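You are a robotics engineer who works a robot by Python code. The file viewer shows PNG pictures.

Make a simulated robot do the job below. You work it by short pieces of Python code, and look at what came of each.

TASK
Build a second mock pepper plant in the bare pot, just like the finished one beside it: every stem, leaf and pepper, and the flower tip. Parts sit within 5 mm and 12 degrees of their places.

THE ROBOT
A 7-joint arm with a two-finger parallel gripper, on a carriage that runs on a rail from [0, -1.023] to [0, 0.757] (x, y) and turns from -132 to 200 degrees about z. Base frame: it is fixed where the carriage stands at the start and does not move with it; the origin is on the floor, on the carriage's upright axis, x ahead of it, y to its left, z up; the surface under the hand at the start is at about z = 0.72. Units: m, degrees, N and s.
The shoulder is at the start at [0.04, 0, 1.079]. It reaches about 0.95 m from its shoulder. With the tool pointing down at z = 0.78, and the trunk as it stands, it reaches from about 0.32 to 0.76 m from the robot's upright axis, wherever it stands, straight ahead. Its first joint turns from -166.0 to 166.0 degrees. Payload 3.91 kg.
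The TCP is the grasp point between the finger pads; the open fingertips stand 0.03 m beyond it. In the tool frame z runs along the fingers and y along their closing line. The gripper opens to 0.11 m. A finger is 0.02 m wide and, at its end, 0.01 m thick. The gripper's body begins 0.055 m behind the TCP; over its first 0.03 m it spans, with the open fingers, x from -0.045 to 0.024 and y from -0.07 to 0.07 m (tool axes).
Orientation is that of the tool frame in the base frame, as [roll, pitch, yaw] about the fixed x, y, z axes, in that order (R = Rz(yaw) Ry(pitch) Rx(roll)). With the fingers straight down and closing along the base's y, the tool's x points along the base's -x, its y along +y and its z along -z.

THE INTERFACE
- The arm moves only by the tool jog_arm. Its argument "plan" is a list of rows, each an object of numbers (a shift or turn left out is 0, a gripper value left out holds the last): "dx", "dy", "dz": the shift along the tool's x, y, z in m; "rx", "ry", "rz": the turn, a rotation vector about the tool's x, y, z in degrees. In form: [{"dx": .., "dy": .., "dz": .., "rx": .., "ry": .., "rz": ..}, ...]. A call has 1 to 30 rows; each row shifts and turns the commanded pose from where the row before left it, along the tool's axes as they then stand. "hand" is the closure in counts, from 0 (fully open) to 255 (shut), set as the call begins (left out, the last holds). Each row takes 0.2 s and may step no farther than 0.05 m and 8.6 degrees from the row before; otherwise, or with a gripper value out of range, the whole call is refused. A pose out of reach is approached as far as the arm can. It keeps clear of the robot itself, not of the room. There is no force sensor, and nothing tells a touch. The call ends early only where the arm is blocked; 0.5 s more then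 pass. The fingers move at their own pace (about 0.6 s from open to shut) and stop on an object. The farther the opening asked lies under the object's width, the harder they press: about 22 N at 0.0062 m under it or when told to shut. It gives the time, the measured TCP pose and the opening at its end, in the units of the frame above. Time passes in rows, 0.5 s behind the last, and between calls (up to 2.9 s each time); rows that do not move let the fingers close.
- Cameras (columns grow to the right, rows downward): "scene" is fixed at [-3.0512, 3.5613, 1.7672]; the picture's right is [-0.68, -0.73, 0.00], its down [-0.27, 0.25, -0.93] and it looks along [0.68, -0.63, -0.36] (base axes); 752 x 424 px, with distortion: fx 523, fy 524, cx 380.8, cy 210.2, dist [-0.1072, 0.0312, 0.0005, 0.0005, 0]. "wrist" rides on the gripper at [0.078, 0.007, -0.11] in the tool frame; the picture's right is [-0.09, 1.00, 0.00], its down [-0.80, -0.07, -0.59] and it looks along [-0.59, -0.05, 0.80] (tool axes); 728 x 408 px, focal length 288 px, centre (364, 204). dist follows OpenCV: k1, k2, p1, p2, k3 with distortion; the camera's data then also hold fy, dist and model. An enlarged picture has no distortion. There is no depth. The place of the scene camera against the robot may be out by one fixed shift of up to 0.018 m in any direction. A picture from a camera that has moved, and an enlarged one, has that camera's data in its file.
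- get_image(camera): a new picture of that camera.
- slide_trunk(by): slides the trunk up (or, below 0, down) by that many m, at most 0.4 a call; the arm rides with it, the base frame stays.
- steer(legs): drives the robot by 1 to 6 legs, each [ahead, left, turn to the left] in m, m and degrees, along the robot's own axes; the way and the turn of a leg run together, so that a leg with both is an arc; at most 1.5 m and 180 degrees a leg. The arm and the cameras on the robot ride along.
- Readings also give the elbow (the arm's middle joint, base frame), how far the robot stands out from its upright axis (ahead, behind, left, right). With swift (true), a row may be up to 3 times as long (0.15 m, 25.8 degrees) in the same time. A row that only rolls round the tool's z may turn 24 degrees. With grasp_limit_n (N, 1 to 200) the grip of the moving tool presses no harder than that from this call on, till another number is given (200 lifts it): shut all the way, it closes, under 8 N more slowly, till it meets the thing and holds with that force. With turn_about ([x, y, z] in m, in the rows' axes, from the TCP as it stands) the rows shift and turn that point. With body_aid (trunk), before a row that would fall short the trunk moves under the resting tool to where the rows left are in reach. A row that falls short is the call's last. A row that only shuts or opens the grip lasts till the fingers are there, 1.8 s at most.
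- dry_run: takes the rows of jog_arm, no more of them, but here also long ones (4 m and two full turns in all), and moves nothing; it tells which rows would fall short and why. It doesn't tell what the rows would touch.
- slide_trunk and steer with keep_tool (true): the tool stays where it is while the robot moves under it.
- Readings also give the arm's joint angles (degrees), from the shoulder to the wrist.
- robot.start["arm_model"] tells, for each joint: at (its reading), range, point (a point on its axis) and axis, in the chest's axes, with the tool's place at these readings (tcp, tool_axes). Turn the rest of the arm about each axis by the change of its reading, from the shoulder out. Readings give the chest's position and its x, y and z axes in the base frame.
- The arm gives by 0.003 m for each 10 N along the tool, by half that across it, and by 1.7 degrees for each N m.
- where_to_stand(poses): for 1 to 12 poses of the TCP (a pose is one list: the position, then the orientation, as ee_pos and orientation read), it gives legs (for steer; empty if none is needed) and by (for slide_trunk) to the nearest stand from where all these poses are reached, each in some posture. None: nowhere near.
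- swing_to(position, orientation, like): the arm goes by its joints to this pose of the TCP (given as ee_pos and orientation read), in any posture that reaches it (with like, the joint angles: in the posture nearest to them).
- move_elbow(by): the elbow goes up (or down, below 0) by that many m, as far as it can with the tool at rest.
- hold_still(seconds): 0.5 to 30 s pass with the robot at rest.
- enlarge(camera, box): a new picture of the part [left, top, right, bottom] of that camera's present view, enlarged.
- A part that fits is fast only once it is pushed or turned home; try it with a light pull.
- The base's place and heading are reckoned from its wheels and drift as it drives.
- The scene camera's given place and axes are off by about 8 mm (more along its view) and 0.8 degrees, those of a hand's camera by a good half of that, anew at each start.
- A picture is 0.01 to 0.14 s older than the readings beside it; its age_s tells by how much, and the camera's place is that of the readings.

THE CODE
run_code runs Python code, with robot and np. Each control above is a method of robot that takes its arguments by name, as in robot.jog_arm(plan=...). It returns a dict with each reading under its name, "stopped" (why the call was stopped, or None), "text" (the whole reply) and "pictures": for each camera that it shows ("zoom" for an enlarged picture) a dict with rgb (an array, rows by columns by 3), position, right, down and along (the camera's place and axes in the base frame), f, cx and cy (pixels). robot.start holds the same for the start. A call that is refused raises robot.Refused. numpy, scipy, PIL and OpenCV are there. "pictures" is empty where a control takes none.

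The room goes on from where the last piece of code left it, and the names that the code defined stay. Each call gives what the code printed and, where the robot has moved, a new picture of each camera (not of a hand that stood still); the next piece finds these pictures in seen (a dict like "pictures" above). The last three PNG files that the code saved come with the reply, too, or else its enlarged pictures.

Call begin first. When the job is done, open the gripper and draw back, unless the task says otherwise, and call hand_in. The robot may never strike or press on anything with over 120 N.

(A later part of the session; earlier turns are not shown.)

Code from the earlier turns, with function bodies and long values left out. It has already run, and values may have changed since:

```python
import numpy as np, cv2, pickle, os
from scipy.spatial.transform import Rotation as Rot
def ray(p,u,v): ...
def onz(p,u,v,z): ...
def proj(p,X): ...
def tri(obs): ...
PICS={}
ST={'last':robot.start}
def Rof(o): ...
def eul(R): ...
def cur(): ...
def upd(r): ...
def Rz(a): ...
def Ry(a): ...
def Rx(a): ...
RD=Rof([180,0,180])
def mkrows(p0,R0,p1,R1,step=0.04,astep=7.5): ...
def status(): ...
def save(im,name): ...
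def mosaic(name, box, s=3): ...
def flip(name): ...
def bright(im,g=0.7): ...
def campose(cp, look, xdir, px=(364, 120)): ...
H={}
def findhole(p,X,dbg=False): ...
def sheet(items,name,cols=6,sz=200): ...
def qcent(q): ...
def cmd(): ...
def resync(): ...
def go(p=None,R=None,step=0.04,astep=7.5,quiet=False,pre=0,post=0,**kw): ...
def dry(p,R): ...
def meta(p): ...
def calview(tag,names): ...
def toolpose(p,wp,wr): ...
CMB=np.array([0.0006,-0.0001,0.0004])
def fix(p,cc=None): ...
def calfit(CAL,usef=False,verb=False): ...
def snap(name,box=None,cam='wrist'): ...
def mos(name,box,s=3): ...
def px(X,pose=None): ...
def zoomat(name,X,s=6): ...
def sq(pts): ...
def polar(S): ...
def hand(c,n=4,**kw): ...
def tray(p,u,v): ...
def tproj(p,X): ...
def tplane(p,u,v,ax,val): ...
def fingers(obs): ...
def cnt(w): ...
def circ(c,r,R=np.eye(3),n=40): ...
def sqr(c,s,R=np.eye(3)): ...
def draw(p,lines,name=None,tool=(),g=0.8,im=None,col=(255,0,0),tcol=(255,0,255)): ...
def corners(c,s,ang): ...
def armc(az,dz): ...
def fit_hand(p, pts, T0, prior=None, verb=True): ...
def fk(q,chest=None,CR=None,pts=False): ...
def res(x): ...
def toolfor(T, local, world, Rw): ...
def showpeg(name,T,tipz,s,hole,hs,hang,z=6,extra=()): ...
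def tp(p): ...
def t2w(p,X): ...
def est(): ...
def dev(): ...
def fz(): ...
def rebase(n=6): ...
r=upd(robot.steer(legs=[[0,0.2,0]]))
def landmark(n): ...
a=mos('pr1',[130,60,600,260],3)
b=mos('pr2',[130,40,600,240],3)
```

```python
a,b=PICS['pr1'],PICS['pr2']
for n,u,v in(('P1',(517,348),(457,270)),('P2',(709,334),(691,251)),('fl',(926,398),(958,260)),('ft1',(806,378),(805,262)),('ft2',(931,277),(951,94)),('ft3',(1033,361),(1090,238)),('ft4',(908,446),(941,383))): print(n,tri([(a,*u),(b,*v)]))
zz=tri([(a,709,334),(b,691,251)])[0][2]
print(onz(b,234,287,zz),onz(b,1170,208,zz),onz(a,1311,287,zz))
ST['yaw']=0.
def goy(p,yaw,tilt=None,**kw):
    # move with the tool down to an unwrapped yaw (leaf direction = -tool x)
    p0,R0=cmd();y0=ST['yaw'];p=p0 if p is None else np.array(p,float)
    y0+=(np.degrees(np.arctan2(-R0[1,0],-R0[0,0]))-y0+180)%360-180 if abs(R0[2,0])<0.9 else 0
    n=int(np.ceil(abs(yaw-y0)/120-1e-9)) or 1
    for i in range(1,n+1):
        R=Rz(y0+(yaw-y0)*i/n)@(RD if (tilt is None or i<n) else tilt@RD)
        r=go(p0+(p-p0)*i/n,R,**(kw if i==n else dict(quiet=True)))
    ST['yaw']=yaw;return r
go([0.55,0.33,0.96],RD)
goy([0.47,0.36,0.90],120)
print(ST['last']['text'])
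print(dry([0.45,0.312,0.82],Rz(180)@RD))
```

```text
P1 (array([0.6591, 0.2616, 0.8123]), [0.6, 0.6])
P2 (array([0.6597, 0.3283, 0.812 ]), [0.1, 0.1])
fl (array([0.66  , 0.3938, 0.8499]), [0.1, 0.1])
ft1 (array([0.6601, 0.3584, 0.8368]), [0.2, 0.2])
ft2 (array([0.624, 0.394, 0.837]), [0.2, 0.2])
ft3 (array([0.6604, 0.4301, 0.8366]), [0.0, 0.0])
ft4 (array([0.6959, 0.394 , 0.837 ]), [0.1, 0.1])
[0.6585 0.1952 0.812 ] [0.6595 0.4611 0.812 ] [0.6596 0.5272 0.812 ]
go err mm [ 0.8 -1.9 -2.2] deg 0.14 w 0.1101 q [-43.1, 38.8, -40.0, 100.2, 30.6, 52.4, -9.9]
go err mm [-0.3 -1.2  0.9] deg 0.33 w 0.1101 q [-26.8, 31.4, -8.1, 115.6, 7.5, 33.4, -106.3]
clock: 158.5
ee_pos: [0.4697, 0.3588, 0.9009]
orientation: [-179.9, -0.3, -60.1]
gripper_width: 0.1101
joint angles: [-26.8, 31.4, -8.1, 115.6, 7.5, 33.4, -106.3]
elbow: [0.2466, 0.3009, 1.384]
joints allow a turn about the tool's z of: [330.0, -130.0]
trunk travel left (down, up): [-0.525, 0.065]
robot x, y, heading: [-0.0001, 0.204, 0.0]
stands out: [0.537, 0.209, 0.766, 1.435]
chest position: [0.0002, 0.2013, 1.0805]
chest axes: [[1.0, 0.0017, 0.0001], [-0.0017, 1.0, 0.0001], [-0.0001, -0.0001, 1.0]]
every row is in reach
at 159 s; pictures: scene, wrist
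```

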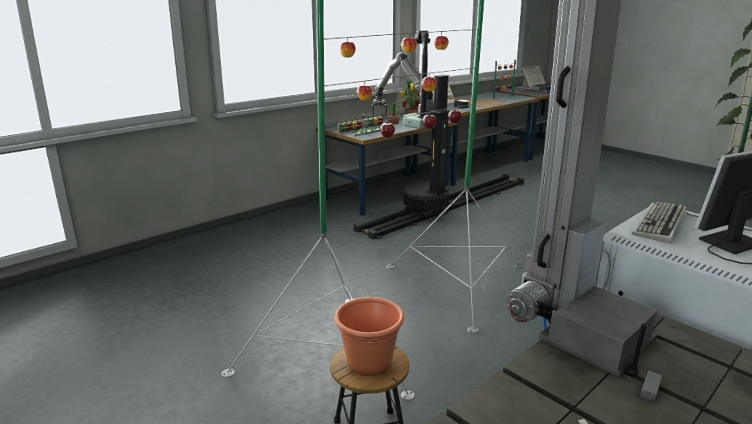

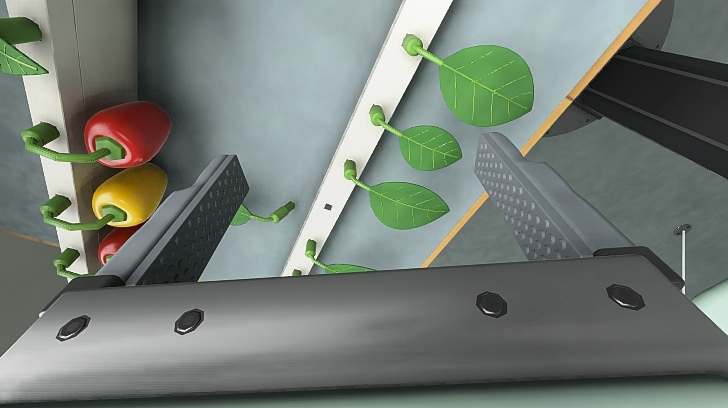

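```python
LEAF={k:np.array([0.4497,0.2544+0.05797*k,0.742]) for k in range(8)}
PEP={k:np.array([0.6595,0.1952+0.0664*k,0.791]) for k in range(8)}
hand(cnt(0.03),1)
goy(LEAF[1]+[0,0,0.085],180,post=2)
a=zoomat('a',LEAF[1]+[0,0,0.012],5);draw(a,[circ(LEAF[1],0.006),circ(LEAF[1]+[0,0,0.021],0.006),sqr(LEAF[1],0.0087)],'a');print(dev())
go(LEAF[1]+[0,0,0.055],step=0.015,post=2)
b=zoomat('b',LEAF[1]+[0,0,0.012],5);draw(b,[circ(LEAF[1],0.006),circ(LEAF[1]+[0,0,0.021],0.006),sqr(LEAF[1],0.0087)],'b');print(dev())
```

```text
go err mm [ 0.5 -1.3 -0.2] deg 0.3 w 0.03 q [-9.4, 38.3, 6.7, 121.7, -12.3, 20.6, -154.0]
[ 0.4 -0.9  0.4]
go err mm [ 0.2 -0.6  0.2] deg 0.24 w 0.03 q [-8.6, 42.6, 7.4, 120.9, -17.6, 17.5, -149.0]
[ 0.2 -1.3  0.9]
at 163 s; pictures: scene, wrist, a.png, b.png
```

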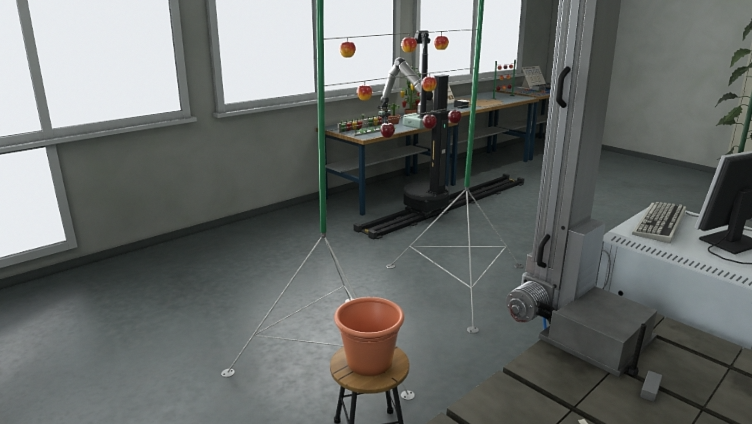

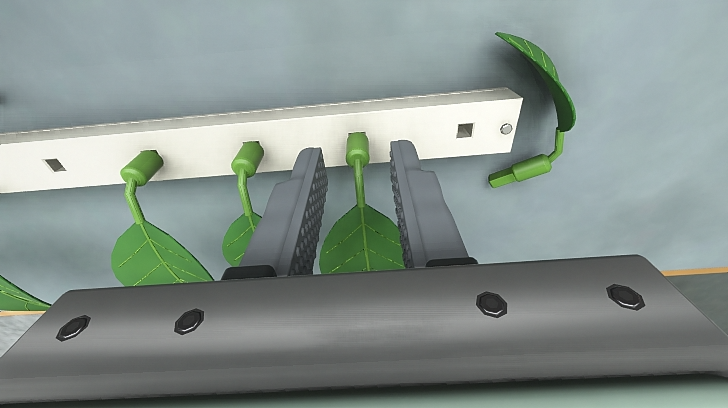

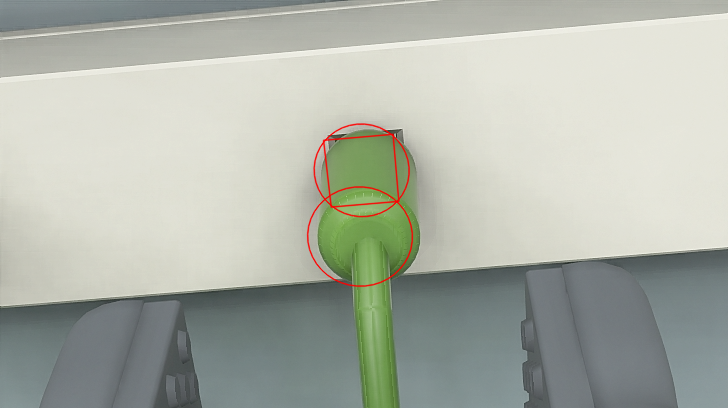

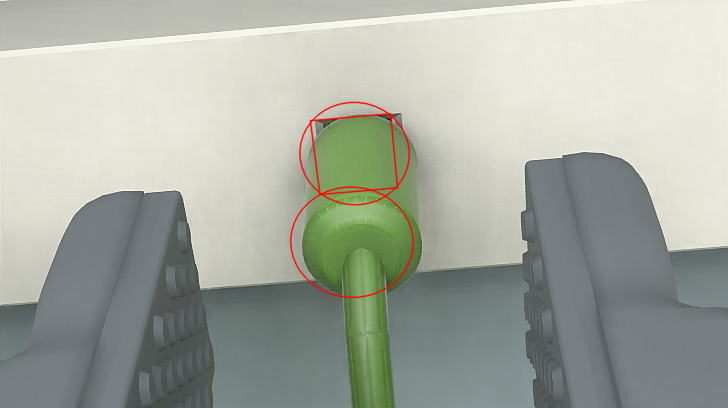

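```python
print(tplane(b,362,244,2,0.034)*1000, onz(b,362,244,0.763)-LEAF[1])
ST['cmd']=(cmd()[0]+[0.0003,-0.0009,0.0003],cmd()[1])
_go=go
def go(p=None,R=None,**kw):
    p0,_=cmd();r=_go(p,R,**kw)
    if p is not None and np.linalg.norm(np.array(p)-p0)>0.06 and kw.get('step',0.04)>=0.03:
        d=dev()/1000
        if np.linalg.norm(d)<0.003: ST['cmd']=(ST['cmd'][0]+0.12*d,ST['cmd'][1])
    return r
for k in LEAF: LEAF[k][1]-=0.0005
go(LEAF[1]+[0,0,0.0325],step=0.01,post=2);print(dev())
pre=snap('pre',[290,100,435,182])
print(hand(cnt(0.016),3),hand(255,5))
post=snap('post',[290,100,435,182])
go(cmd()[0]+[0,0,0.03],step=0.006,post=1);print(dev())
lift=snap('lift',[300,100,421,168])
save(np.vstack([bright(pre,.8),bright(post,.8),bright(lift,.8)]),'a')
```

```text
[ 0.3834 -0.1477 34.    ] [-0.0001 -0.001   0.021 ]
go err mm [ 0.3 -0.9  0. ] deg 0.24 w 0.03 q [-9.6, 45.8, 6.3, 120.1, -18.5, 15.0, -148.2]
[ 0.1 -0.9  0.9]
0.0161 0.0107
go err mm [-1.6  0.4 -0.7] deg 0.24 w 0.0107 q [-8.0, 41.6, 8.3, 121.1, -18.3, 18.4, -148.5]
[-0.6  0.2  0.4]
at 168 s; pictures: scene, wrist, a.png
```

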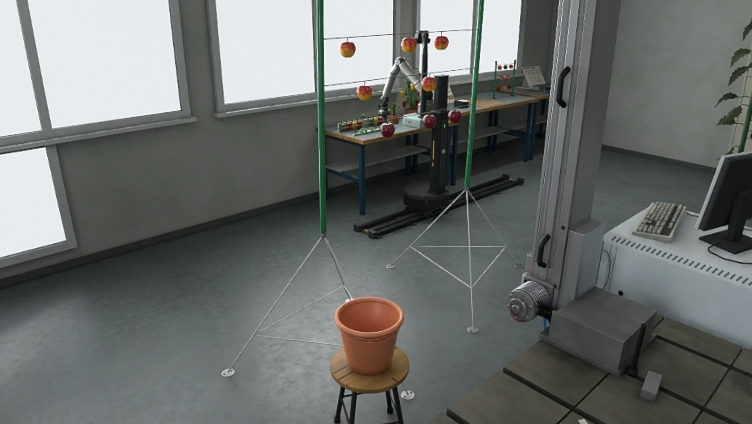

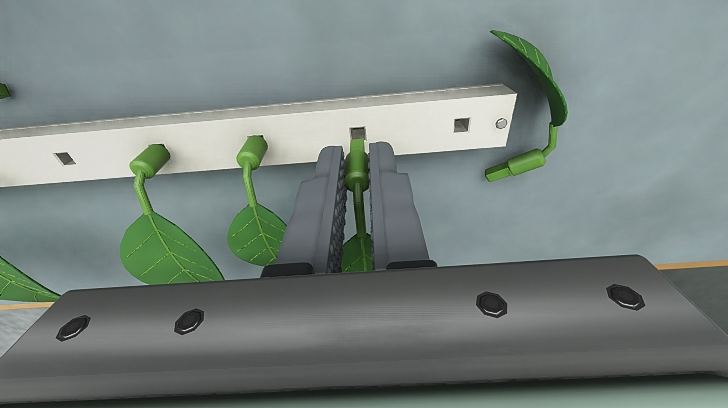

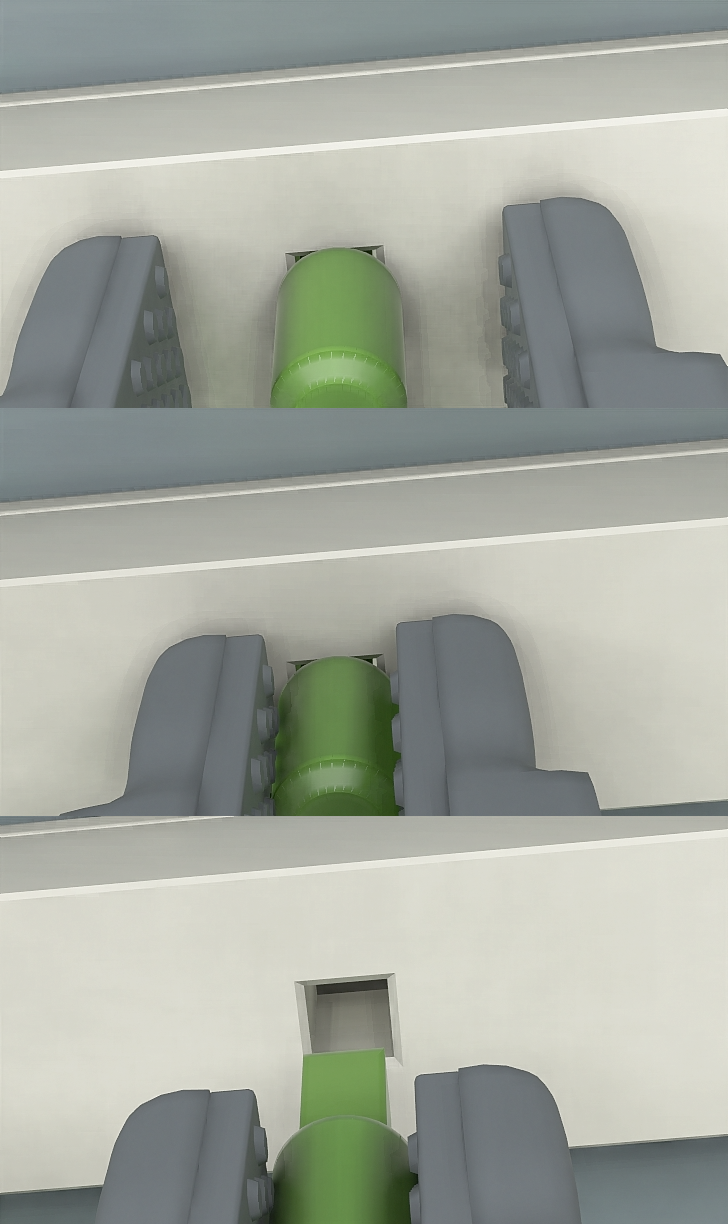

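```python
A=tplane(lift,303,239,2,0.0478);B=tplane(lift,384,232,2,0.0478);print(A*1000,B*1000,np.linalg.norm(A-B))
def pegfrom(p,u1,v1,u2,v2,zt,verb=True):
    A=tplane(p,u1,v1,2,zt);B=tplane(p,u2,v2,2,zt);e=B-A;w=np.linalg.norm(e);e/=w
    n=np.array([e[1],-e[0],0]); c=(A+B)/2-n*w/2
    if verb: print('peg tip (tool mm)',(c*1000).round(2),'w',round(w*1000,2),'twist',round(np.degrees(np.arctan2(n[1],n[0])),1))
    return c
PEG=pegfrom(lift,303,239,384,232,0.0478)
AXIS=np.array([0.6185,0.0326]);ZT={1:0.9150}
def sock(tier,az,kind): return np.r_[AXIS+0.05*np.array([np.cos(np.radians(az)),np.sin(np.radians(az))]),ZT[tier]-(0.011 if kind=='L' else 0.021)]
go(np.r_[cmd()[0][:2],0.90])
goy([0.52,0.2,1.02],100)
S=sock(1,26,'L')
def hoverpose(S,az,h,peg=None):
    R=Rz(az)@RD;return S+[0,0,h]-R@(PEG if peg is None else peg)
goy(hoverpose(S,26,0.045),26,post=2)
def look(name,S,az,z=6,w=0.0064):
    a=zoomat(name,S+[0,0,0.002],z)
    return a,draw(a,[sqr(S,0.009,Rz(az)),circ(S,0.0078)],name,tool=[sqr(PEG,w)])
a,_=look('a',S,26)
go(hoverpose(S,26,0.018),step=0.012,post=2)
b,_=look('b',S,26)
```

```text
[ 4.0711 -3.7093 47.8   ] [ 4.0741  3.3176 47.8   ] 0.007026847427069839
peg tip (tool mm) [ 0.56 -0.19 47.8 ] w 7.03 twist -0.0
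go err mm [-1.3  0.2 -0.8] deg 0.24 w 0.0107 q [-2.9, 28.6, 14.2, 122.2, -13.7, 30.6, -152.7]
go err mm [-1.1 -0.4  1.3] deg 0.33 w 0.0107 q [-2.9, 21.4, -4.0, 107.2, 1.9, 51.4, -101.7]
go err mm [-1.  -1.1 -0.8] deg 0.22 w 0.0107 q [2.0, 47.1, -20.4, 69.4, 16.2, 66.1, -49.0]
go err mm [-0.3 -1.1 -0.6] deg 0.36 w 0.0107 q [2.2, 48.7, -19.8, 70.7, 16.5, 63.2, -49.3]
at 175 s; pictures: scene, wrist, a.png, b.png
```

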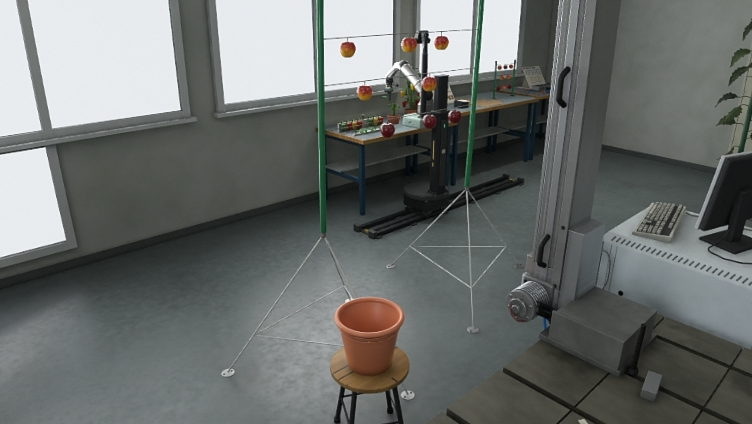

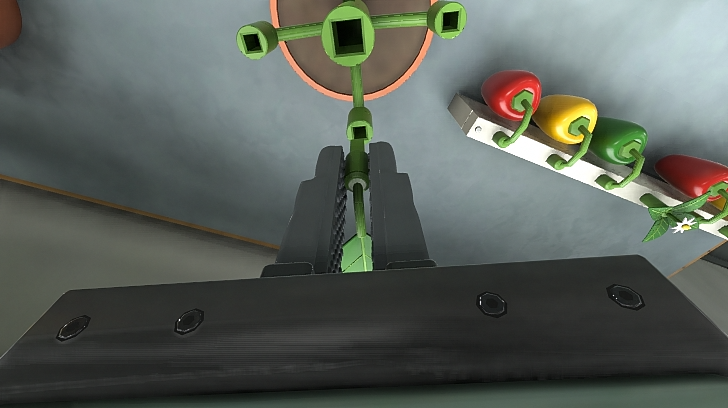

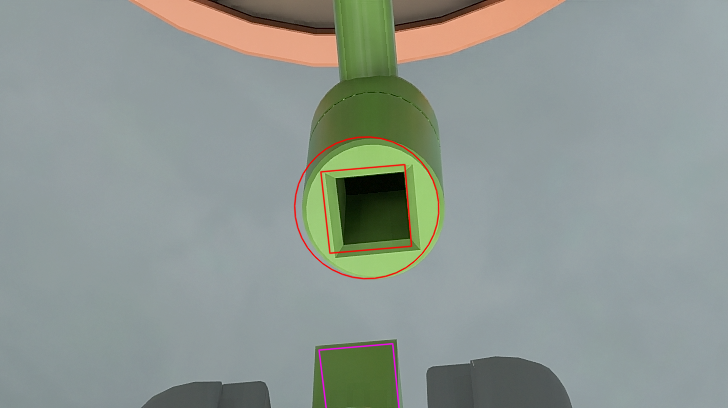

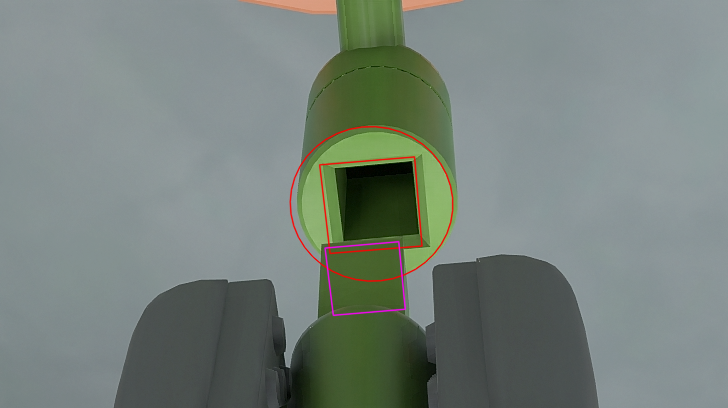

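```python
from scipy.ndimage import map_coordinates, gaussian_filter
from scipy.optimize import minimize
def lum(p): return gaussian_filter(np.log(p['rgb'].astype(float)@[0.3,0.6,0.1]+12),1.0)
def samp(I,uv): return map_coordinates(I,[uv[...,1]-.5,uv[...,0]-.5],order=1,mode='nearest')
def sqpts(s,edges,n=9,frac=0.8):
    P_=[];N=[]
    for e in edges:
        nn=np.array([np.cos(e*np.pi/2),np.sin(e*np.pi/2),0]).round();tt=np.array([-nn[1],nn[0],0])
        for t in np.linspace(-frac,frac,n): P_.append(nn*s/2+tt*t*s/2);N.append(nn)
    return np.array(P_),np.array(N)
def fitsock(p,S,az,so=0.0092,ch=0.0009,edges=(0,1,2,3),rng=0.003,mask=None,fitang=True,rtop=None):
    # edge 0 is the +x side of the socket frame Rz(az)
    I=lum(p);Po,No=sqpts(so,edges);Pi,Ni=sqpts(so-2*ch,edges);Pi=Pi+[0,0,-ch]
    Pm=np.vstack([Po,Pi]);Nm=np.vstack([No,Ni]);wt=np.r_[np.ones(len(Po)),0.6*np.ones(len(Pi))]
    if rtop:
        an=np.linspace(0,2*np.pi,36,endpoint=False);Nc=np.c_[np.cos(an),np.sin(an),0*an]
        Pm=np.vstack([Pm,Nc*rtop]);Nm=np.vstack([Nm,-Nc]);wt=np.r_[wt,0.6*np.ones(36)]
    dl=1.8*np.linalg.norm(S-p['position'])/p['f']
    def score(x):
        x=np.atleast_2d(x);out=[]
        R=Rz(az+x[0,2]);C=S+np.c_[x[:,:2]/1000,np.zeros(len(x))]
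        uo=proj(p,C[:,None]+((Pm+Nm*dl)@R.T)[None]);ui=proj(p,C[:,None]+((Pm-Nm*dl)@R.T)[None])
        g=np.tanh((samp(I,uo)-samp(I,ui))/0.25)*wt
        if mask is not None: g=g*mask(uo)*mask(ui)
        return g.sum(1)/wt.sum()
    gr=np.arange(-rng*1000,rng*1000+.01,0.12);G=np.array([(x,y,0) for x in gr for y in gr]);sc=score(G);x0=G[sc.argmax()]
    s=minimize(lambda x:-score(x if fitang else np.r_[x[:2],0])[0],x0,method='Nelder-Mead',options=dict(initial_simplex=x0+np.array([[0,0,0],[.1,0,0],[0,.1,0],[0,0,1.5]]),xatol=.01,fatol=1e-4))
    return S+np.r_[s.x[:2]/1000,0],az+(s.x[2] if fitang else 0),-s.fun
for so in(0.009,0.0092,0.0094,0.0096):
  for ch in (0.0008,0.001):
    r_=fitsock(a,S,26,so,ch);print(so,ch,((r_[0]-S)*1000).round(2),round(r_[1],1),round(r_[2],3))
for rt in (0.007,0.0072,0.0074,0.0076): r_=fitsock(a,S,26,0.0094,0.001,rtop=rt);print(rt,((r_[0]-S)*1000).round(2),round(r_[1],1),round(r_[2],3))
r_=fitsock(b,S,26,0.0094,0.001,edges=(1,2,3));print(((r_[0]-S)*1000).round(2),r_[1:])
```

```text
0.009 0.0008 [0.21 0.76 0.  ] 26.5 0.789
0.009 0.001 [0.16 0.83 0.  ] 26.6 0.773
0.0092 0.0008 [-0.01  0.76  0.  ] 26.6 0.761
0.0092 0.001 [0.24 0.87 0.  ] 26.4 0.834
0.0094 0.0008 [-0.06  0.74  0.  ] 26.6 0.791
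0.0094 0.001 [0.   0.77 0.  ] 26.5 0.802
0.0096 0.0008 [-0.07  0.74  0.  ] 26.7 0.69
0.0096 0.001 [0.   0.77 0.  ] 26.6 0.782
0.007 [-0.08  0.7   0.  ] 26.6 0.67
0.0072 [0.   0.76 0.  ] 26.5 0.745
0.0074 [0.04 0.79 0.  ] 26.5 0.741
0.0076 [-0.13  0.77  0.  ] 26.5 0.666
[0.09 0.65 0.  ] (np.float64(26.641287930544838), np.float64(0.7988094378394608))
at 175 s; pictures: none, as the robot has not moved
```

```python
def green(p):
    im=p['rgb'].astype(float)+8;return gaussian_filter(np.log(im[...,1]/im[...,2]),1.0)
def fitpeg(p,c0,w=0.007,verb=True):
    I=green(p);t=np.linspace(-.8,.8,11)
    Pm=np.array([[w/2,y*w/2,0] for y in t]+[[w/2,-w/2,-z] for z in np.linspace(0.0008,0.008,7)]+[[0.6*w/2,w/2,-z] for z in np.linspace(0.0008,0.008,7)])
    Nm=np.array([[1,0,0]]*11+[[0,-1,0]]*7+[[0,1,0]]*7);wt=np.r_[np.ones(18),0.3*np.ones(7)];dl=0.00017
    def score(x):
        x=np.atleast_2d(x);R=Rz(x[0,2]);C=c0+np.c_[x[:,:2]/1000,np.zeros(len(x))]
        uo=tproj(p,C[:,None]+((Pm+Nm*dl)@R.T)[None]);ui=tproj(p,C[:,None]+((Pm-Nm*dl)@R.T)[None])
        return (np.tanh((samp(I,ui)-samp(I,uo))/0.5)*wt).sum(1)/wt.sum()
    gr=np.arange(-3,3.01,0.1);G=np.array([(x,y,0) for x in gr for y in gr if abs(y)<1.5]);x0=G[score(G).argmax()]
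    s=minimize(lambda x:-score(x)[0],x0,method='Nelder-Mead',options=dict(initial_simplex=x0+np.array([[0,0,0],[.1,0,0],[0,.1,0],[0,0,1.5]]),xatol=.01,fatol=1e-4))
    c=c0+np.r_[s.x[:2]/1000,0]
    if verb: print('peg',(c*1000).round(2),'twist',s.x[2].round(1),'score',round(-s.fun,2))
    return c,s.x[2],-s.fun
fitpeg(lift,np.array([0,0,0.0478]));fitpeg(a,np.array([0,0,0.0478]))
def pegmask(p,peg):
    pts=np.vstack([sqr(peg,0.0076),circ(peg-[0,0,0.015],0.0066),circ(peg-[0,0,0.04],0.0066)])
    m=np.ones(p['rgb'].shape[:2],np.uint8)
    cv2.fillConvexPoly(m,cv2.convexHull(tproj(p,np.vstack([sqr(peg,0.0074),sqr(peg-[0,0,0.015],0.0074)])).astype(np.int32)),0)
    cv2.fillConvexPoly(m,cv2.convexHull(tproj(p,pts[5:]).astype(np.int32)),0)
    return lambda uv: map_coordinates(m,[uv[...,1],uv[...,0]],order=0,mode='nearest')
def measure(S,az,name='m',rng=0.003):
    p=zoomat(name,S+[0,0,0.002],6)
    Sm,am,sc=fitsock(p,S,az,0.0093,0.001,mask=pegmask(p,PEG),rng=rng)
    pw=t2w(p,PEG);off=Sm-pw
    print('sock-pred',((Sm-S)*1000).round(2)[:2],'az',round(am,1),'score',round(sc,2),'sock-peg',(off*1000).round(2))
    im=draw(p,[sqr(Sm,0.0093,Rz(am))],tool=[sqr(PEG,0.007)])
    return Sm,am,off,sc,im[40:380,200:540]
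def align(S,az,hs=(0.015,0.003,0.003,0.003),tol=0.0003):
    ims=[];off=None
    for i,h in enumerate(hs):
        if off is None: go(hoverpose(S,az,h),Rz(az)@RD,step=0.012,post=1,quiet=True)
        else: go(np.r_[cmd()[0][:2]+off[:2]*(1 if hs[i-1]!=h else 0.8),hoverpose(S,az,h)[2]],step=0.006,post=1,quiet=True)
        S,am,off,sc,im=measure(S,az,rng=0.004 if i==0 else 0.0015);ims.append(im)
        if h<0.005 and np.hypot(*off[:2])<tol: break
    save(np.hstack(ims),'al');return S,off
S,off=align(S,26)
```

```text
peg [ 0.48 -0.14 47.8 ] twist 0.0 score 0.68
peg [ 0.59 -0.11 47.8 ] twist 0.3 score 0.84
sock-pred [-0.31  0.02] az 26.8 score 0.59 sock-peg [ -0.12   0.62 -14.83]
sock-pred [0.1  0.29] az 25.6 score 0.32 sock-peg [ 0.29 -0.3  -2.24]
sock-pred [0.42 0.13] az 27.0 score 0.36 sock-peg [ 0.63 -0.11 -2.34]
sock-pred [ 0.4  -0.17] az 27.1 score 0.45 sock-peg [-0.58 -0.08 -2.7 ]
at 177 s; pictures: scene, wrist, al.png
```

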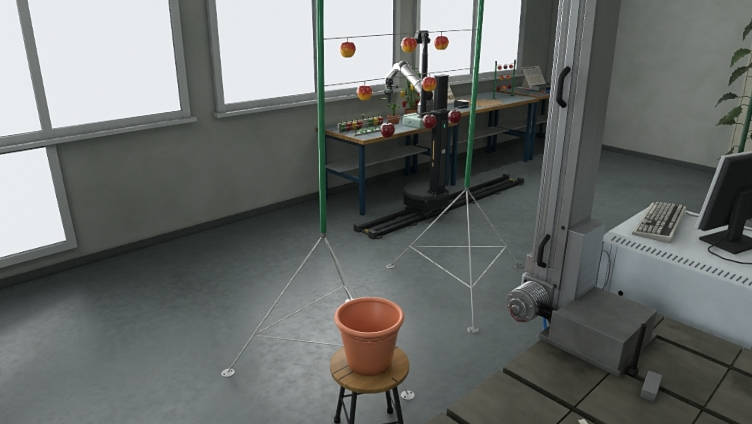

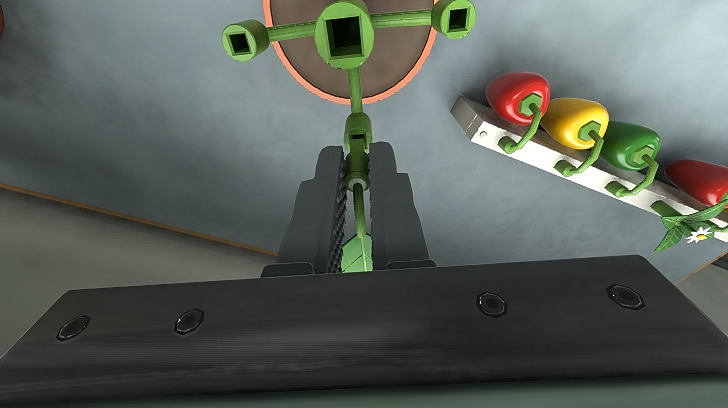

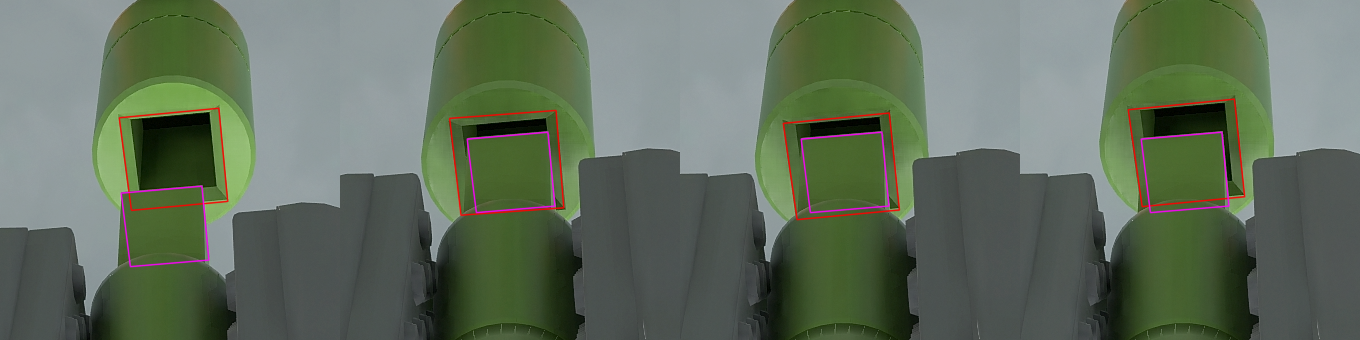

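```python
def insert(S,az,depth=0.0153,off=None):
    if off is not None: go(cmd()[0]+np.r_[off[:2]*0.4,0],quiet=True)
    d0=None;log=[]
    for h in (-0.003,-0.007,-0.012,-depth-0.001,-depth-0.003):
        go(np.r_[cmd()[0][:2],hoverpose(S,az,h)[2]],step=0.0025,quiet=True,post=1)
        d=dev();hh=(est()+cur()[1]@PEG)[2]-S[2];log.append((round(h*1000,1),round(hh*1000,1),tuple(d)))
        print('cmd depth',round(-h*1000,1),'real',round(-hh*1000,1),'dev',d)
        if d[2]>2.6 and h>-depth: print('JAM');return False
    return True
ok=insert(S,26,off=off)
a=zoomat('a',S+[0,0,0.008],5);save(bright(a,.8),'a')
```

```text
cmd depth 3.0 real 3.2 dev [0.4 0.6 0.2]
cmd depth 7.0 real 6.7 dev [ 0.2 -0.6  0.7]
cmd depth 12.0 real 11.7 dev [ 0.6 -0.2  0.7]
cmd depth 16.3 real 15.1 dev [ 1.5 -0.4  1.6]
cmd depth 18.3 real 16.2 dev [0.9 0.6 2.5]
at 181 s; pictures: scene, wrist, a.png
```

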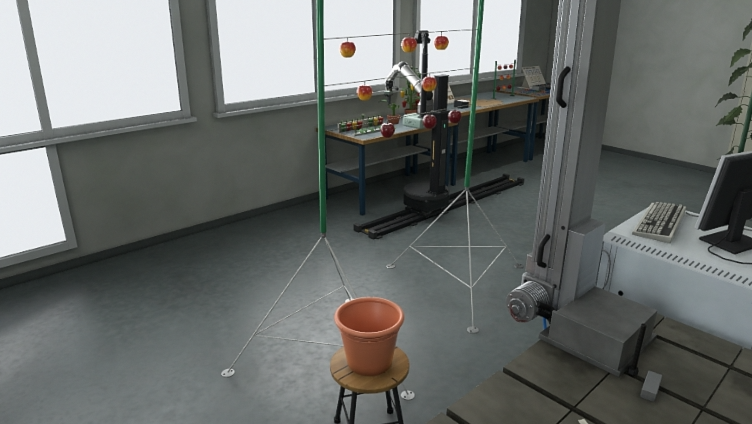

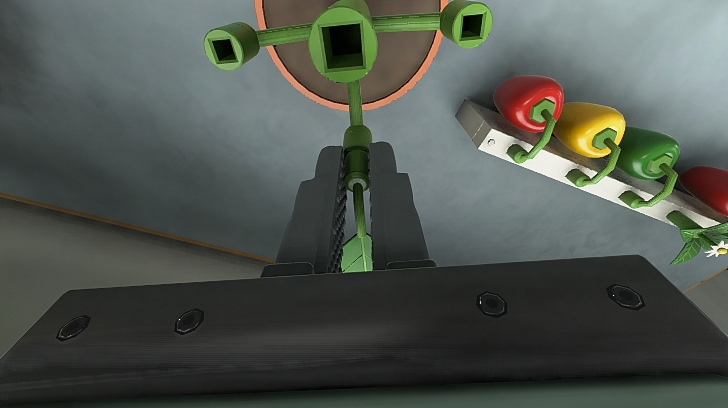

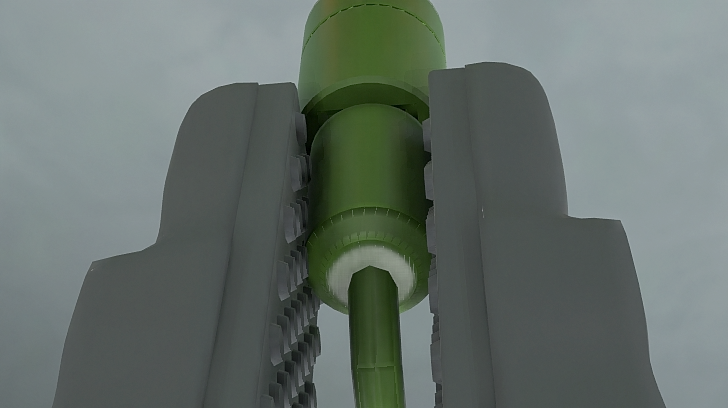

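```python
def depthto(S,az,dd):
    go(np.r_[cmd()[0][:2],hoverpose(S,az,-dd)[2]],step=0.0025,quiet=True,post=1);print('cmd',round(dd*1000,1),'real',round((S[2]-(est()+cur()[1]@PEG)[2])*1000,1),dev())
for dd in (0.020,0.015,0.012,0.0165): depthto(S,26,dd)
def release(up=0.045,w=0.026):
    hand(cnt(w),4);go(cmd()[0]+[0,0,up],step=0.012,quiet=True)
release()
a=zoomat('a',S+[0,0,0.008],5);save(bright(a,.8),'a')
```

```text
go err mm [0.1 0.  3.6] deg 0.6 w 0.0107 q [2.7, 51.2, -18.7, 71.9, 17.1, 59.2, -49.7]
cmd 20.0 real 16.8 [ 0.9 -0.1  3.6]
cmd 15.0 real 16.3 [ 0.3  0.2 -0.9]
cmd 12.0 real 13.1 [ 1.  -0.2 -0.7]
cmd 16.5 real 16.5 [ 1.7 -0.5  0.4]
at 187 s; pictures: scene, wrist, a.png
```

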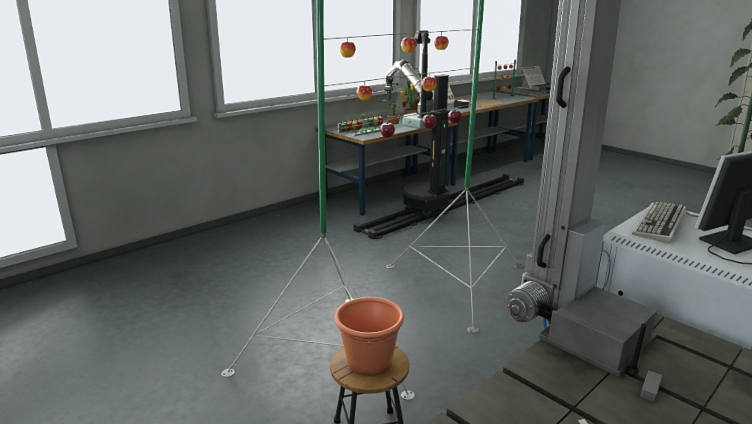

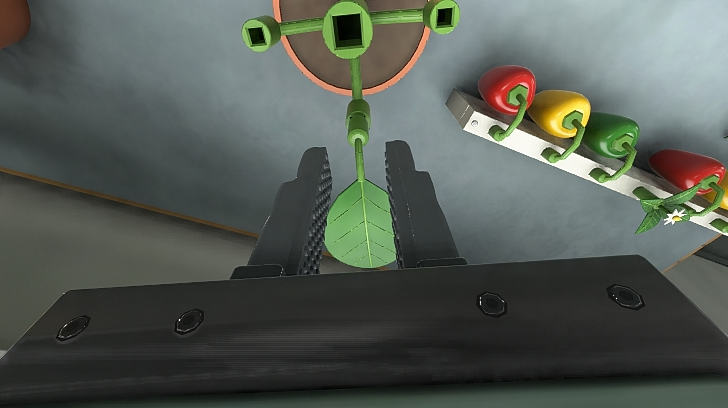

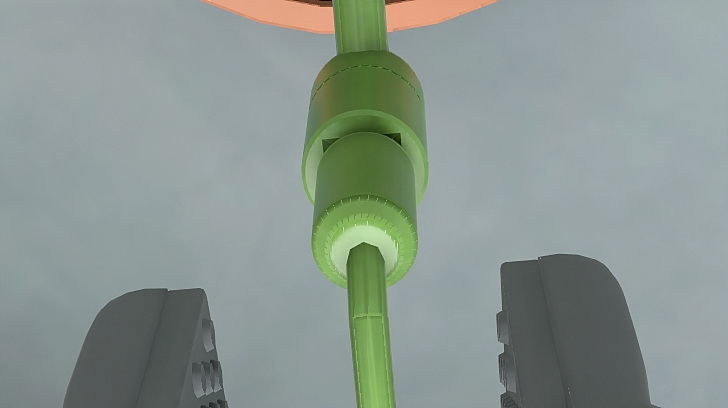

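```python
def sock(tier,az,kind): return np.r_[AXIS+0.05*np.array([np.cos(np.radians(az)),np.sin(np.radians(az))]),ZT[tier]-(0.012 if kind=='L' else 0.0215)]
def up(z):
    if cmd()[0][2]<z: go(np.r_[cmd()[0][:2],z],quiet=True)
def pick(B,tier,kind,yaw=180):
    global PEG
    zs=ZT[tier]+0.13
    up(zs);hand(cnt(0.028),1)
    goy([0.50,0.27,zs],min(max(ST['yaw'],60),yaw),quiet=True)
    goy(np.r_[B[:2],0.94],yaw,quiet=True)
    go(B+[0,0,0.06],step=0.02,post=1,quiet=True)
    a=zoomat('pk0',B+[0,0,0.012],6);im0=draw(a,[circ(B+[0,0,0.0195],0.006),sqr(B,0.0093)])
    go(B+[0,0,0.0325],step=0.01,post=1,quiet=True);print('at grasp',dev())
    pre=snap('pre',[300,115,421,183])
    hand(cnt(0.016),3);w=hand(255,5);print('w',w)
    post=snap('post',[300,115,421,183])
    go(cmd()[0]+[0,0,0.008],step=0.004,quiet=True);print('lifting',dev())
    go(cmd()[0]+[0,0,0.032],step=0.008,post=1,quiet=True);print('lifted',dev(),ST['last']['gripper_width'])
    lift=snap('lift',[300,115,421,183]);PEG,tw,sc=fitpeg(lift,np.array([0,0,0.0483]))
    save(np.hstack([x[:,190:540] for x in(im0,bright(pre,.8),bright(post,.8),draw(lift,[],tool=[sqr(PEG,0.007)]))]),'pk')
def carry(tier,az,kind):
    zs=ZT[tier]+(0.17 if kind=='P' else 0.11)
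    up(0.97);S=sock(tier,az,kind)
    goy([0.50,0.24,zs],az,quiet=True)
    go(np.r_[hoverpose(S,az,0)[:2],zs],quiet=True)
    go(hoverpose(S,az,0.04),step=0.02,quiet=True);status()
    return S
pick(LEAF[3],1,'L')
```

```text
at grasp [ 0.1  0.3 -0.5]
w 0.0107
lifting [ 0.8 -0.3 -0.1]
lifted [ 0.3 -0.6 -0.3] 0.0107
peg [-1.37 -0.14 48.3 ] twist 0.5 score 0.72
at 202 s; pictures: scene, wrist, pk.png
```

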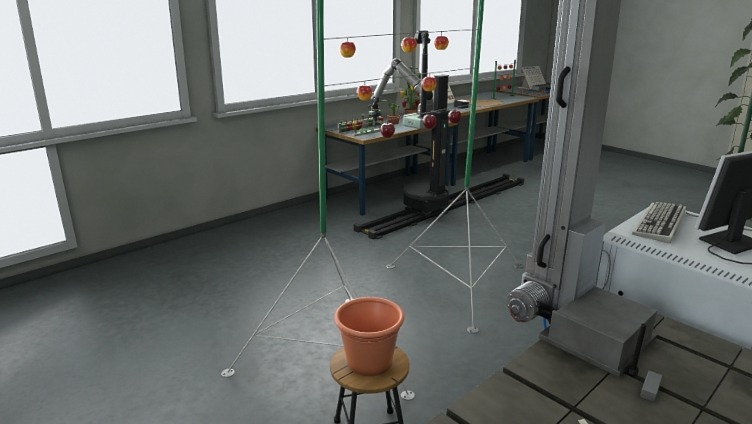

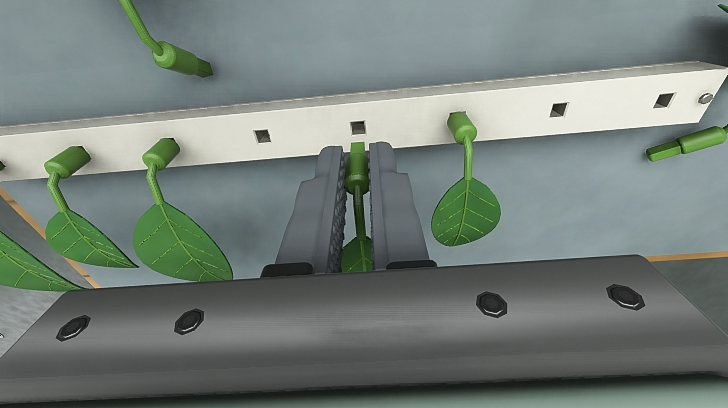

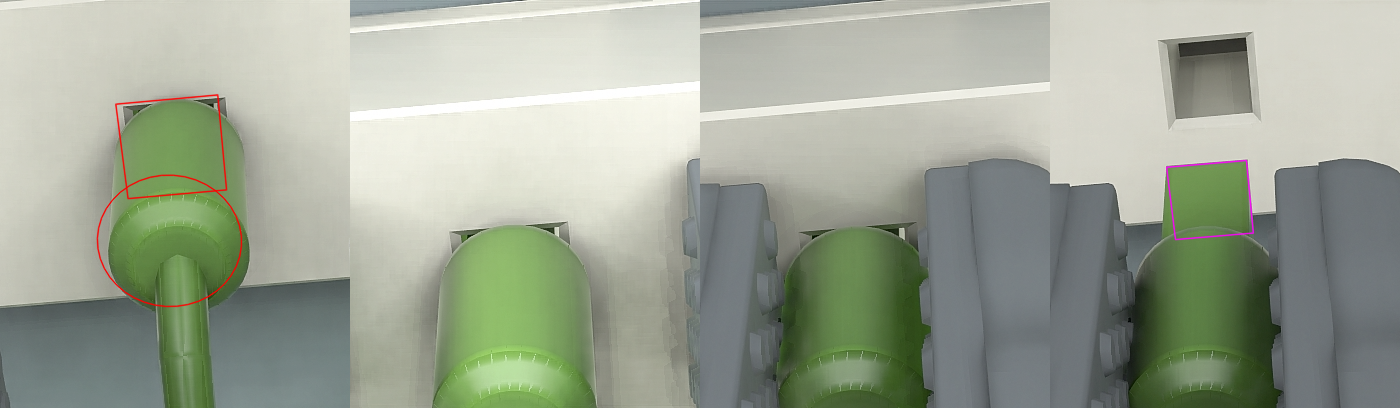

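```python
def repeg(B):
    global PEG
    zt=tp(PICS['post'])[0][2]-B[2]+0.0155
    PEG,tw,sc=fitpeg(PICS['lift'],np.array([0,0,zt]));return tw
repeg(LEAF[3])
S=carry(1,-154,'L')
S,off=align(S,-154,tol=0.00055)
```

```text
peg [-0.8  -0.06 47.04] twist 0.5 score 0.72
t 216.2 pos [0.5747, 0.0104, 0.9887] ori [-180.0, -0.2, 26.4] w 0.0107 q [-14.2, 46.8, -53.0, 89.3, 40.2, 64.6, 105.8] base [-0.0002, 0.204, 0.0] stopped None
sock-pred [-0.03  0.25] az -153.2 score 0.58 sock-peg [ -0.49  -0.2  -14.11]
sock-pred [ 0.07 -0.24] az -153.8 score 0.47 sock-peg [-0.13  0.17 -2.06]
at 218 s; pictures: scene, wrist, al.png
```

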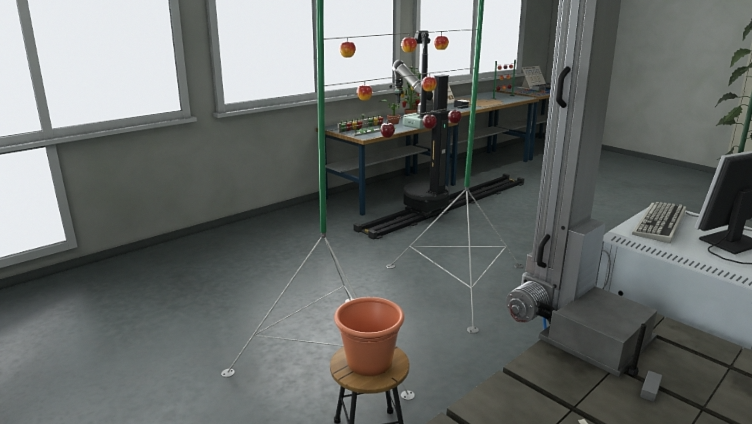

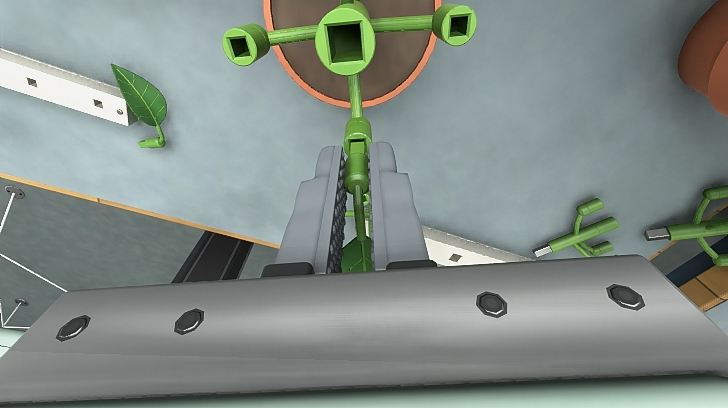

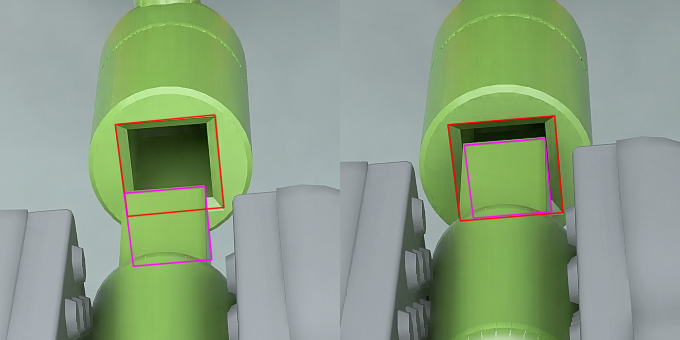

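```python
def finish(S,az,off,depth=0.0155):
    ok=insert(S,az,depth=depth,off=None)
    a=zoomat('seat',S+[0,0,0.008],5)
    if ok:
        go(cmd()[0]+[0,0,0.002],quiet=True)
        release();b=zoomat('rel',S+[0,0,0.008],5)
        save(np.hstack([bright(a,.8)[:,150:580],bright(b,.8)[:,150:580]]),'fin')
    return ok
finish(S,-154,off)
```

```text
cmd depth 3.0 real 3.5 dev [ 0.9 -1.2 -0.1]
cmd depth 7.0 real 8.3 dev [ 0.8 -1.1 -0.9]
cmd depth 12.0 real 13.2 dev [ 0.3 -0.7 -0.8]
cmd depth 16.5 real 16.2 dev [ 0.2 -0.8  0.7]
cmd depth 18.5 real 16.2 dev [ 0.1 -0.7  2.7]
at 225 s; pictures: scene, wrist, fin.png
```

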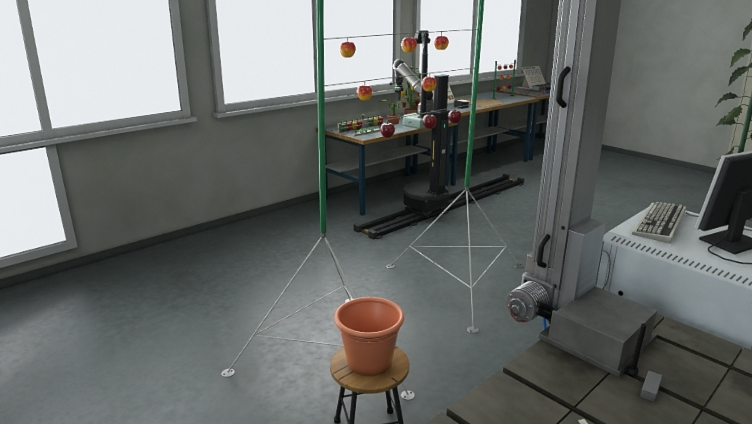

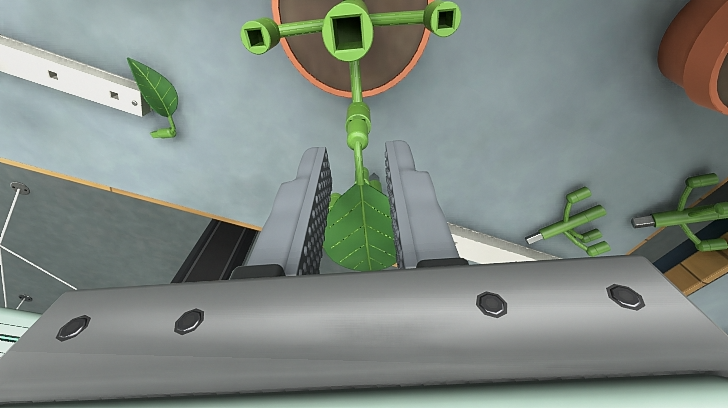

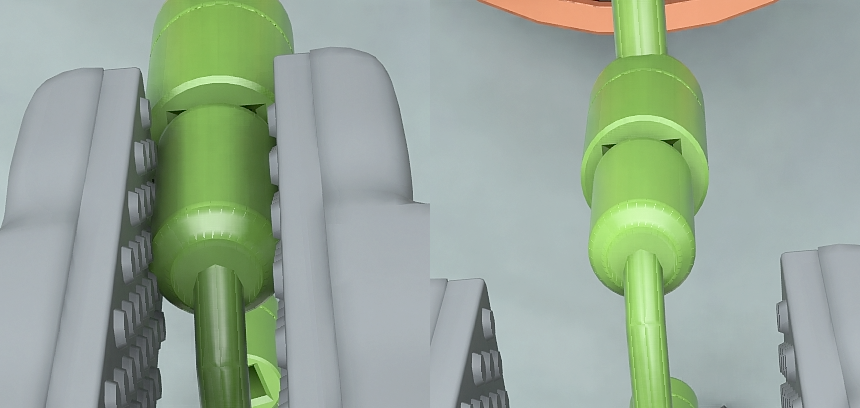

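```python
up(1.05)
goy([0.52,0.27,1.05],60,quiet=True)
goy([0.62,0.44,0.98],150,quiet=True)
print(dry(PEP[4]+[0,0,0.033],Rz(180)@RD))
goy(PEP[4]+[-0.035,0,0.11],180,post=2)
a=zoomat('a',PEP[4]+[0,0,0.012],6);draw(a,[circ(PEP[4]+[0,0,0.0195],0.006),sqr(PEP[4],0.0093)],'a')
go(PEP[4]+[0,0,0.07],step=0.02,post=2)
b=zoomat('b',PEP[4]+[0,0,0.012],6);draw(b,[circ(PEP[4]+[0,0,0.0195],0.006),sqr(PEP[4],0.0093)],'b')
```

```text
every row is in reach
go err mm [-0.5  1.8 -0.5] deg 0.28 w 0.0259 q [-14.5, 53.5, 16.5, 72.5, -16.1, 56.3, -146.5]
go err mm [-0.5 -0.8 -0.8] deg 0.25 w 0.0259 q [-14.5, 61.8, 16.2, 62.5, -16.9, 57.9, -148.5]
at 238 s; pictures: scene, wrist, a.png, b.png
```

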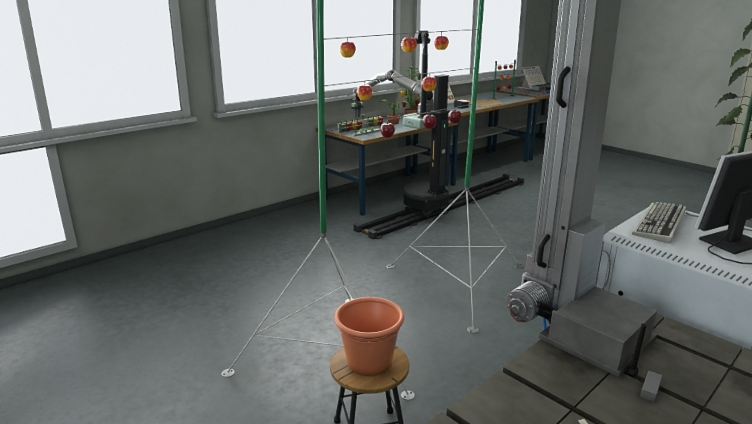

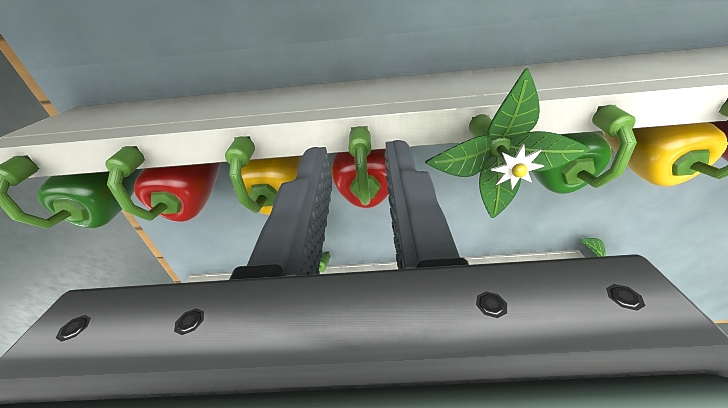

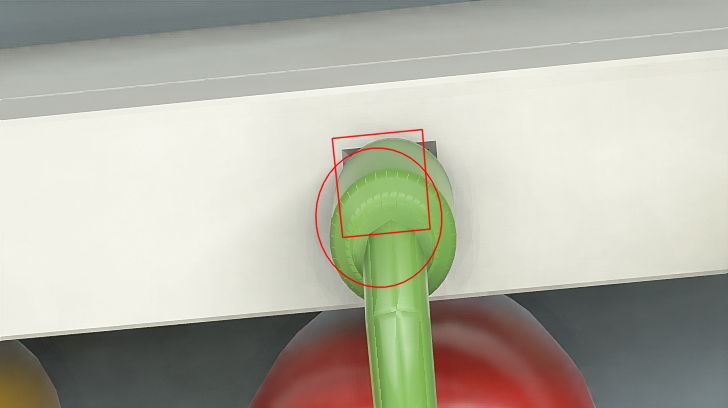

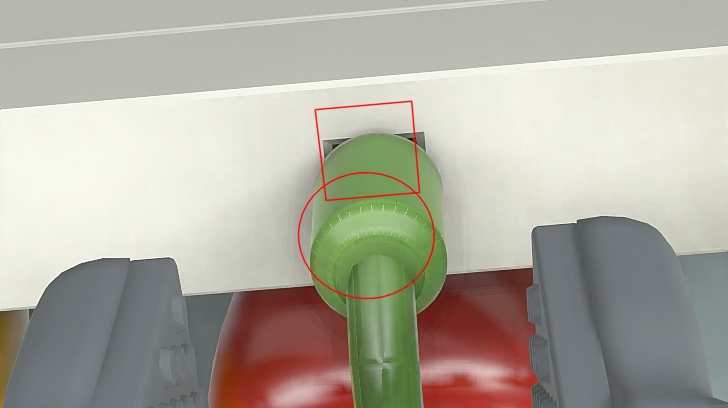

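```python
print(tri([(a,342,149),(b,322,141)]),tri([(a,436,141),(b,424,131)]))
print('plug shoulder',tri([(a,393,236),(b,378,263)]))
pr2=PICS['pr2']
print(tri([(pr2,1132,189),(pr2,1132,189)][:1]+[(a,436,141)]) )
for z in (0.793,0.795,0.797): print(z,onz(pr2,1132,189,z),onz(pr2,1129,221,z),onz(pr2,483,245,z),onz(pr2,488,278,z),onz(b,424,131,z))
print(tri([(pr2,1129,221),(b,424,131),(a,436,141)]))
```

```text
(array([0.6642, 0.4643, 0.7993]), [0.2, 0.2]) (array([0.664 , 0.455 , 0.7984]), [0.1, 0.1])
plug shoulder (array([0.6585, 0.4597, 0.8139]), [0.2, 0.2])
(array([0.66  , 0.4569, 0.7916]), [3.7, 3.7])
0.793 [0.6567 0.4585 0.793 ] [0.6659 0.4589 0.793 ] [0.6561 0.2646 0.793 ] [0.6661 0.2641 0.793 ] [0.6619 0.4552 0.793 ]
0.795 [0.6564 0.4576 0.795 ] [0.6655 0.458  0.795 ] [0.6558 0.2651 0.795 ] [0.6657 0.2646 0.795 ] [0.6627 0.4552 0.795 ]
0.797 [0.656  0.4567 0.797 ] [0.6651 0.4571 0.797 ] [0.6554 0.2656 0.797 ] [0.6653 0.2652 0.797 ] [0.6634 0.4551 0.797 ]
(array([0.6645, 0.4551, 0.8006]), [0.4, 0.4, 0.3])
at 238 s; pictures: none, as the robot has not moved
```

```python
PEP={k:np.array([0.6594,0.1952+0.0662*k-0.0002,0.7995]) for k in range(8)}
print(PEP[4])
def grasp(B,gz=0.0325,lifth=0.04):
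    global PEG
    go(B+[0,0,0.06],step=0.02,post=1,quiet=True)
    a=zoomat('pk0',B+[0,0,0.012],6);im0=draw(a,[circ(B+[0,0,0.0185],0.006),sqr(B,0.0093)])
    go(B+[0,0,gz],step=0.01,post=1,quiet=True);print('at grasp',dev())
    pre=snap('pre',[300,115,421,183])
    hand(cnt(0.016),3);w=hand(255,5);print('w',w)
    post=snap('post',[300,115,421,183])
    go(cmd()[0]+[0,0,0.008],step=0.004,quiet=True);print('lifting',dev())
    go(cmd()[0]+[0,0,lifth-0.008],step=0.008,post=1,quiet=True);print('lifted',dev(),ST['last']['gripper_width'])
    lift=snap('lift',[300,115,421,183]);repeg(B)
    save(np.hstack([x[:,190:540] for x in(im0,bright(pre,.8),bright(post,.8),draw(lift,[],tool=[sqr(PEG,0.007)]))]),'pk')
def pick(B,tier,kind,yaw=180):
    zs=ZT[tier]+0.13
    up(zs);hand(cnt(0.028),1)
    goy([0.50,0.27,zs],min(max(ST['yaw'],60),yaw) if yaw>0 else max(min(ST['yaw'],-60),yaw),quiet=True)
    goy(np.r_[B[:2],0.94],yaw,quiet=True)
    grasp(B)
grasp(PEP[4])
```

```text
[0.6594 0.4598 0.7995]
at grasp [ 0.2  0.6 -0.6]
w 0.0108
lifting [ 0.5 -0.8  0.5]
lifted [-0.9 -0.3 -0.4] 0.0108
peg [ 0.49  0.   47.18] twist 0.3 score 0.69
at 245 s; pictures: scene, wrist, pk.png
```

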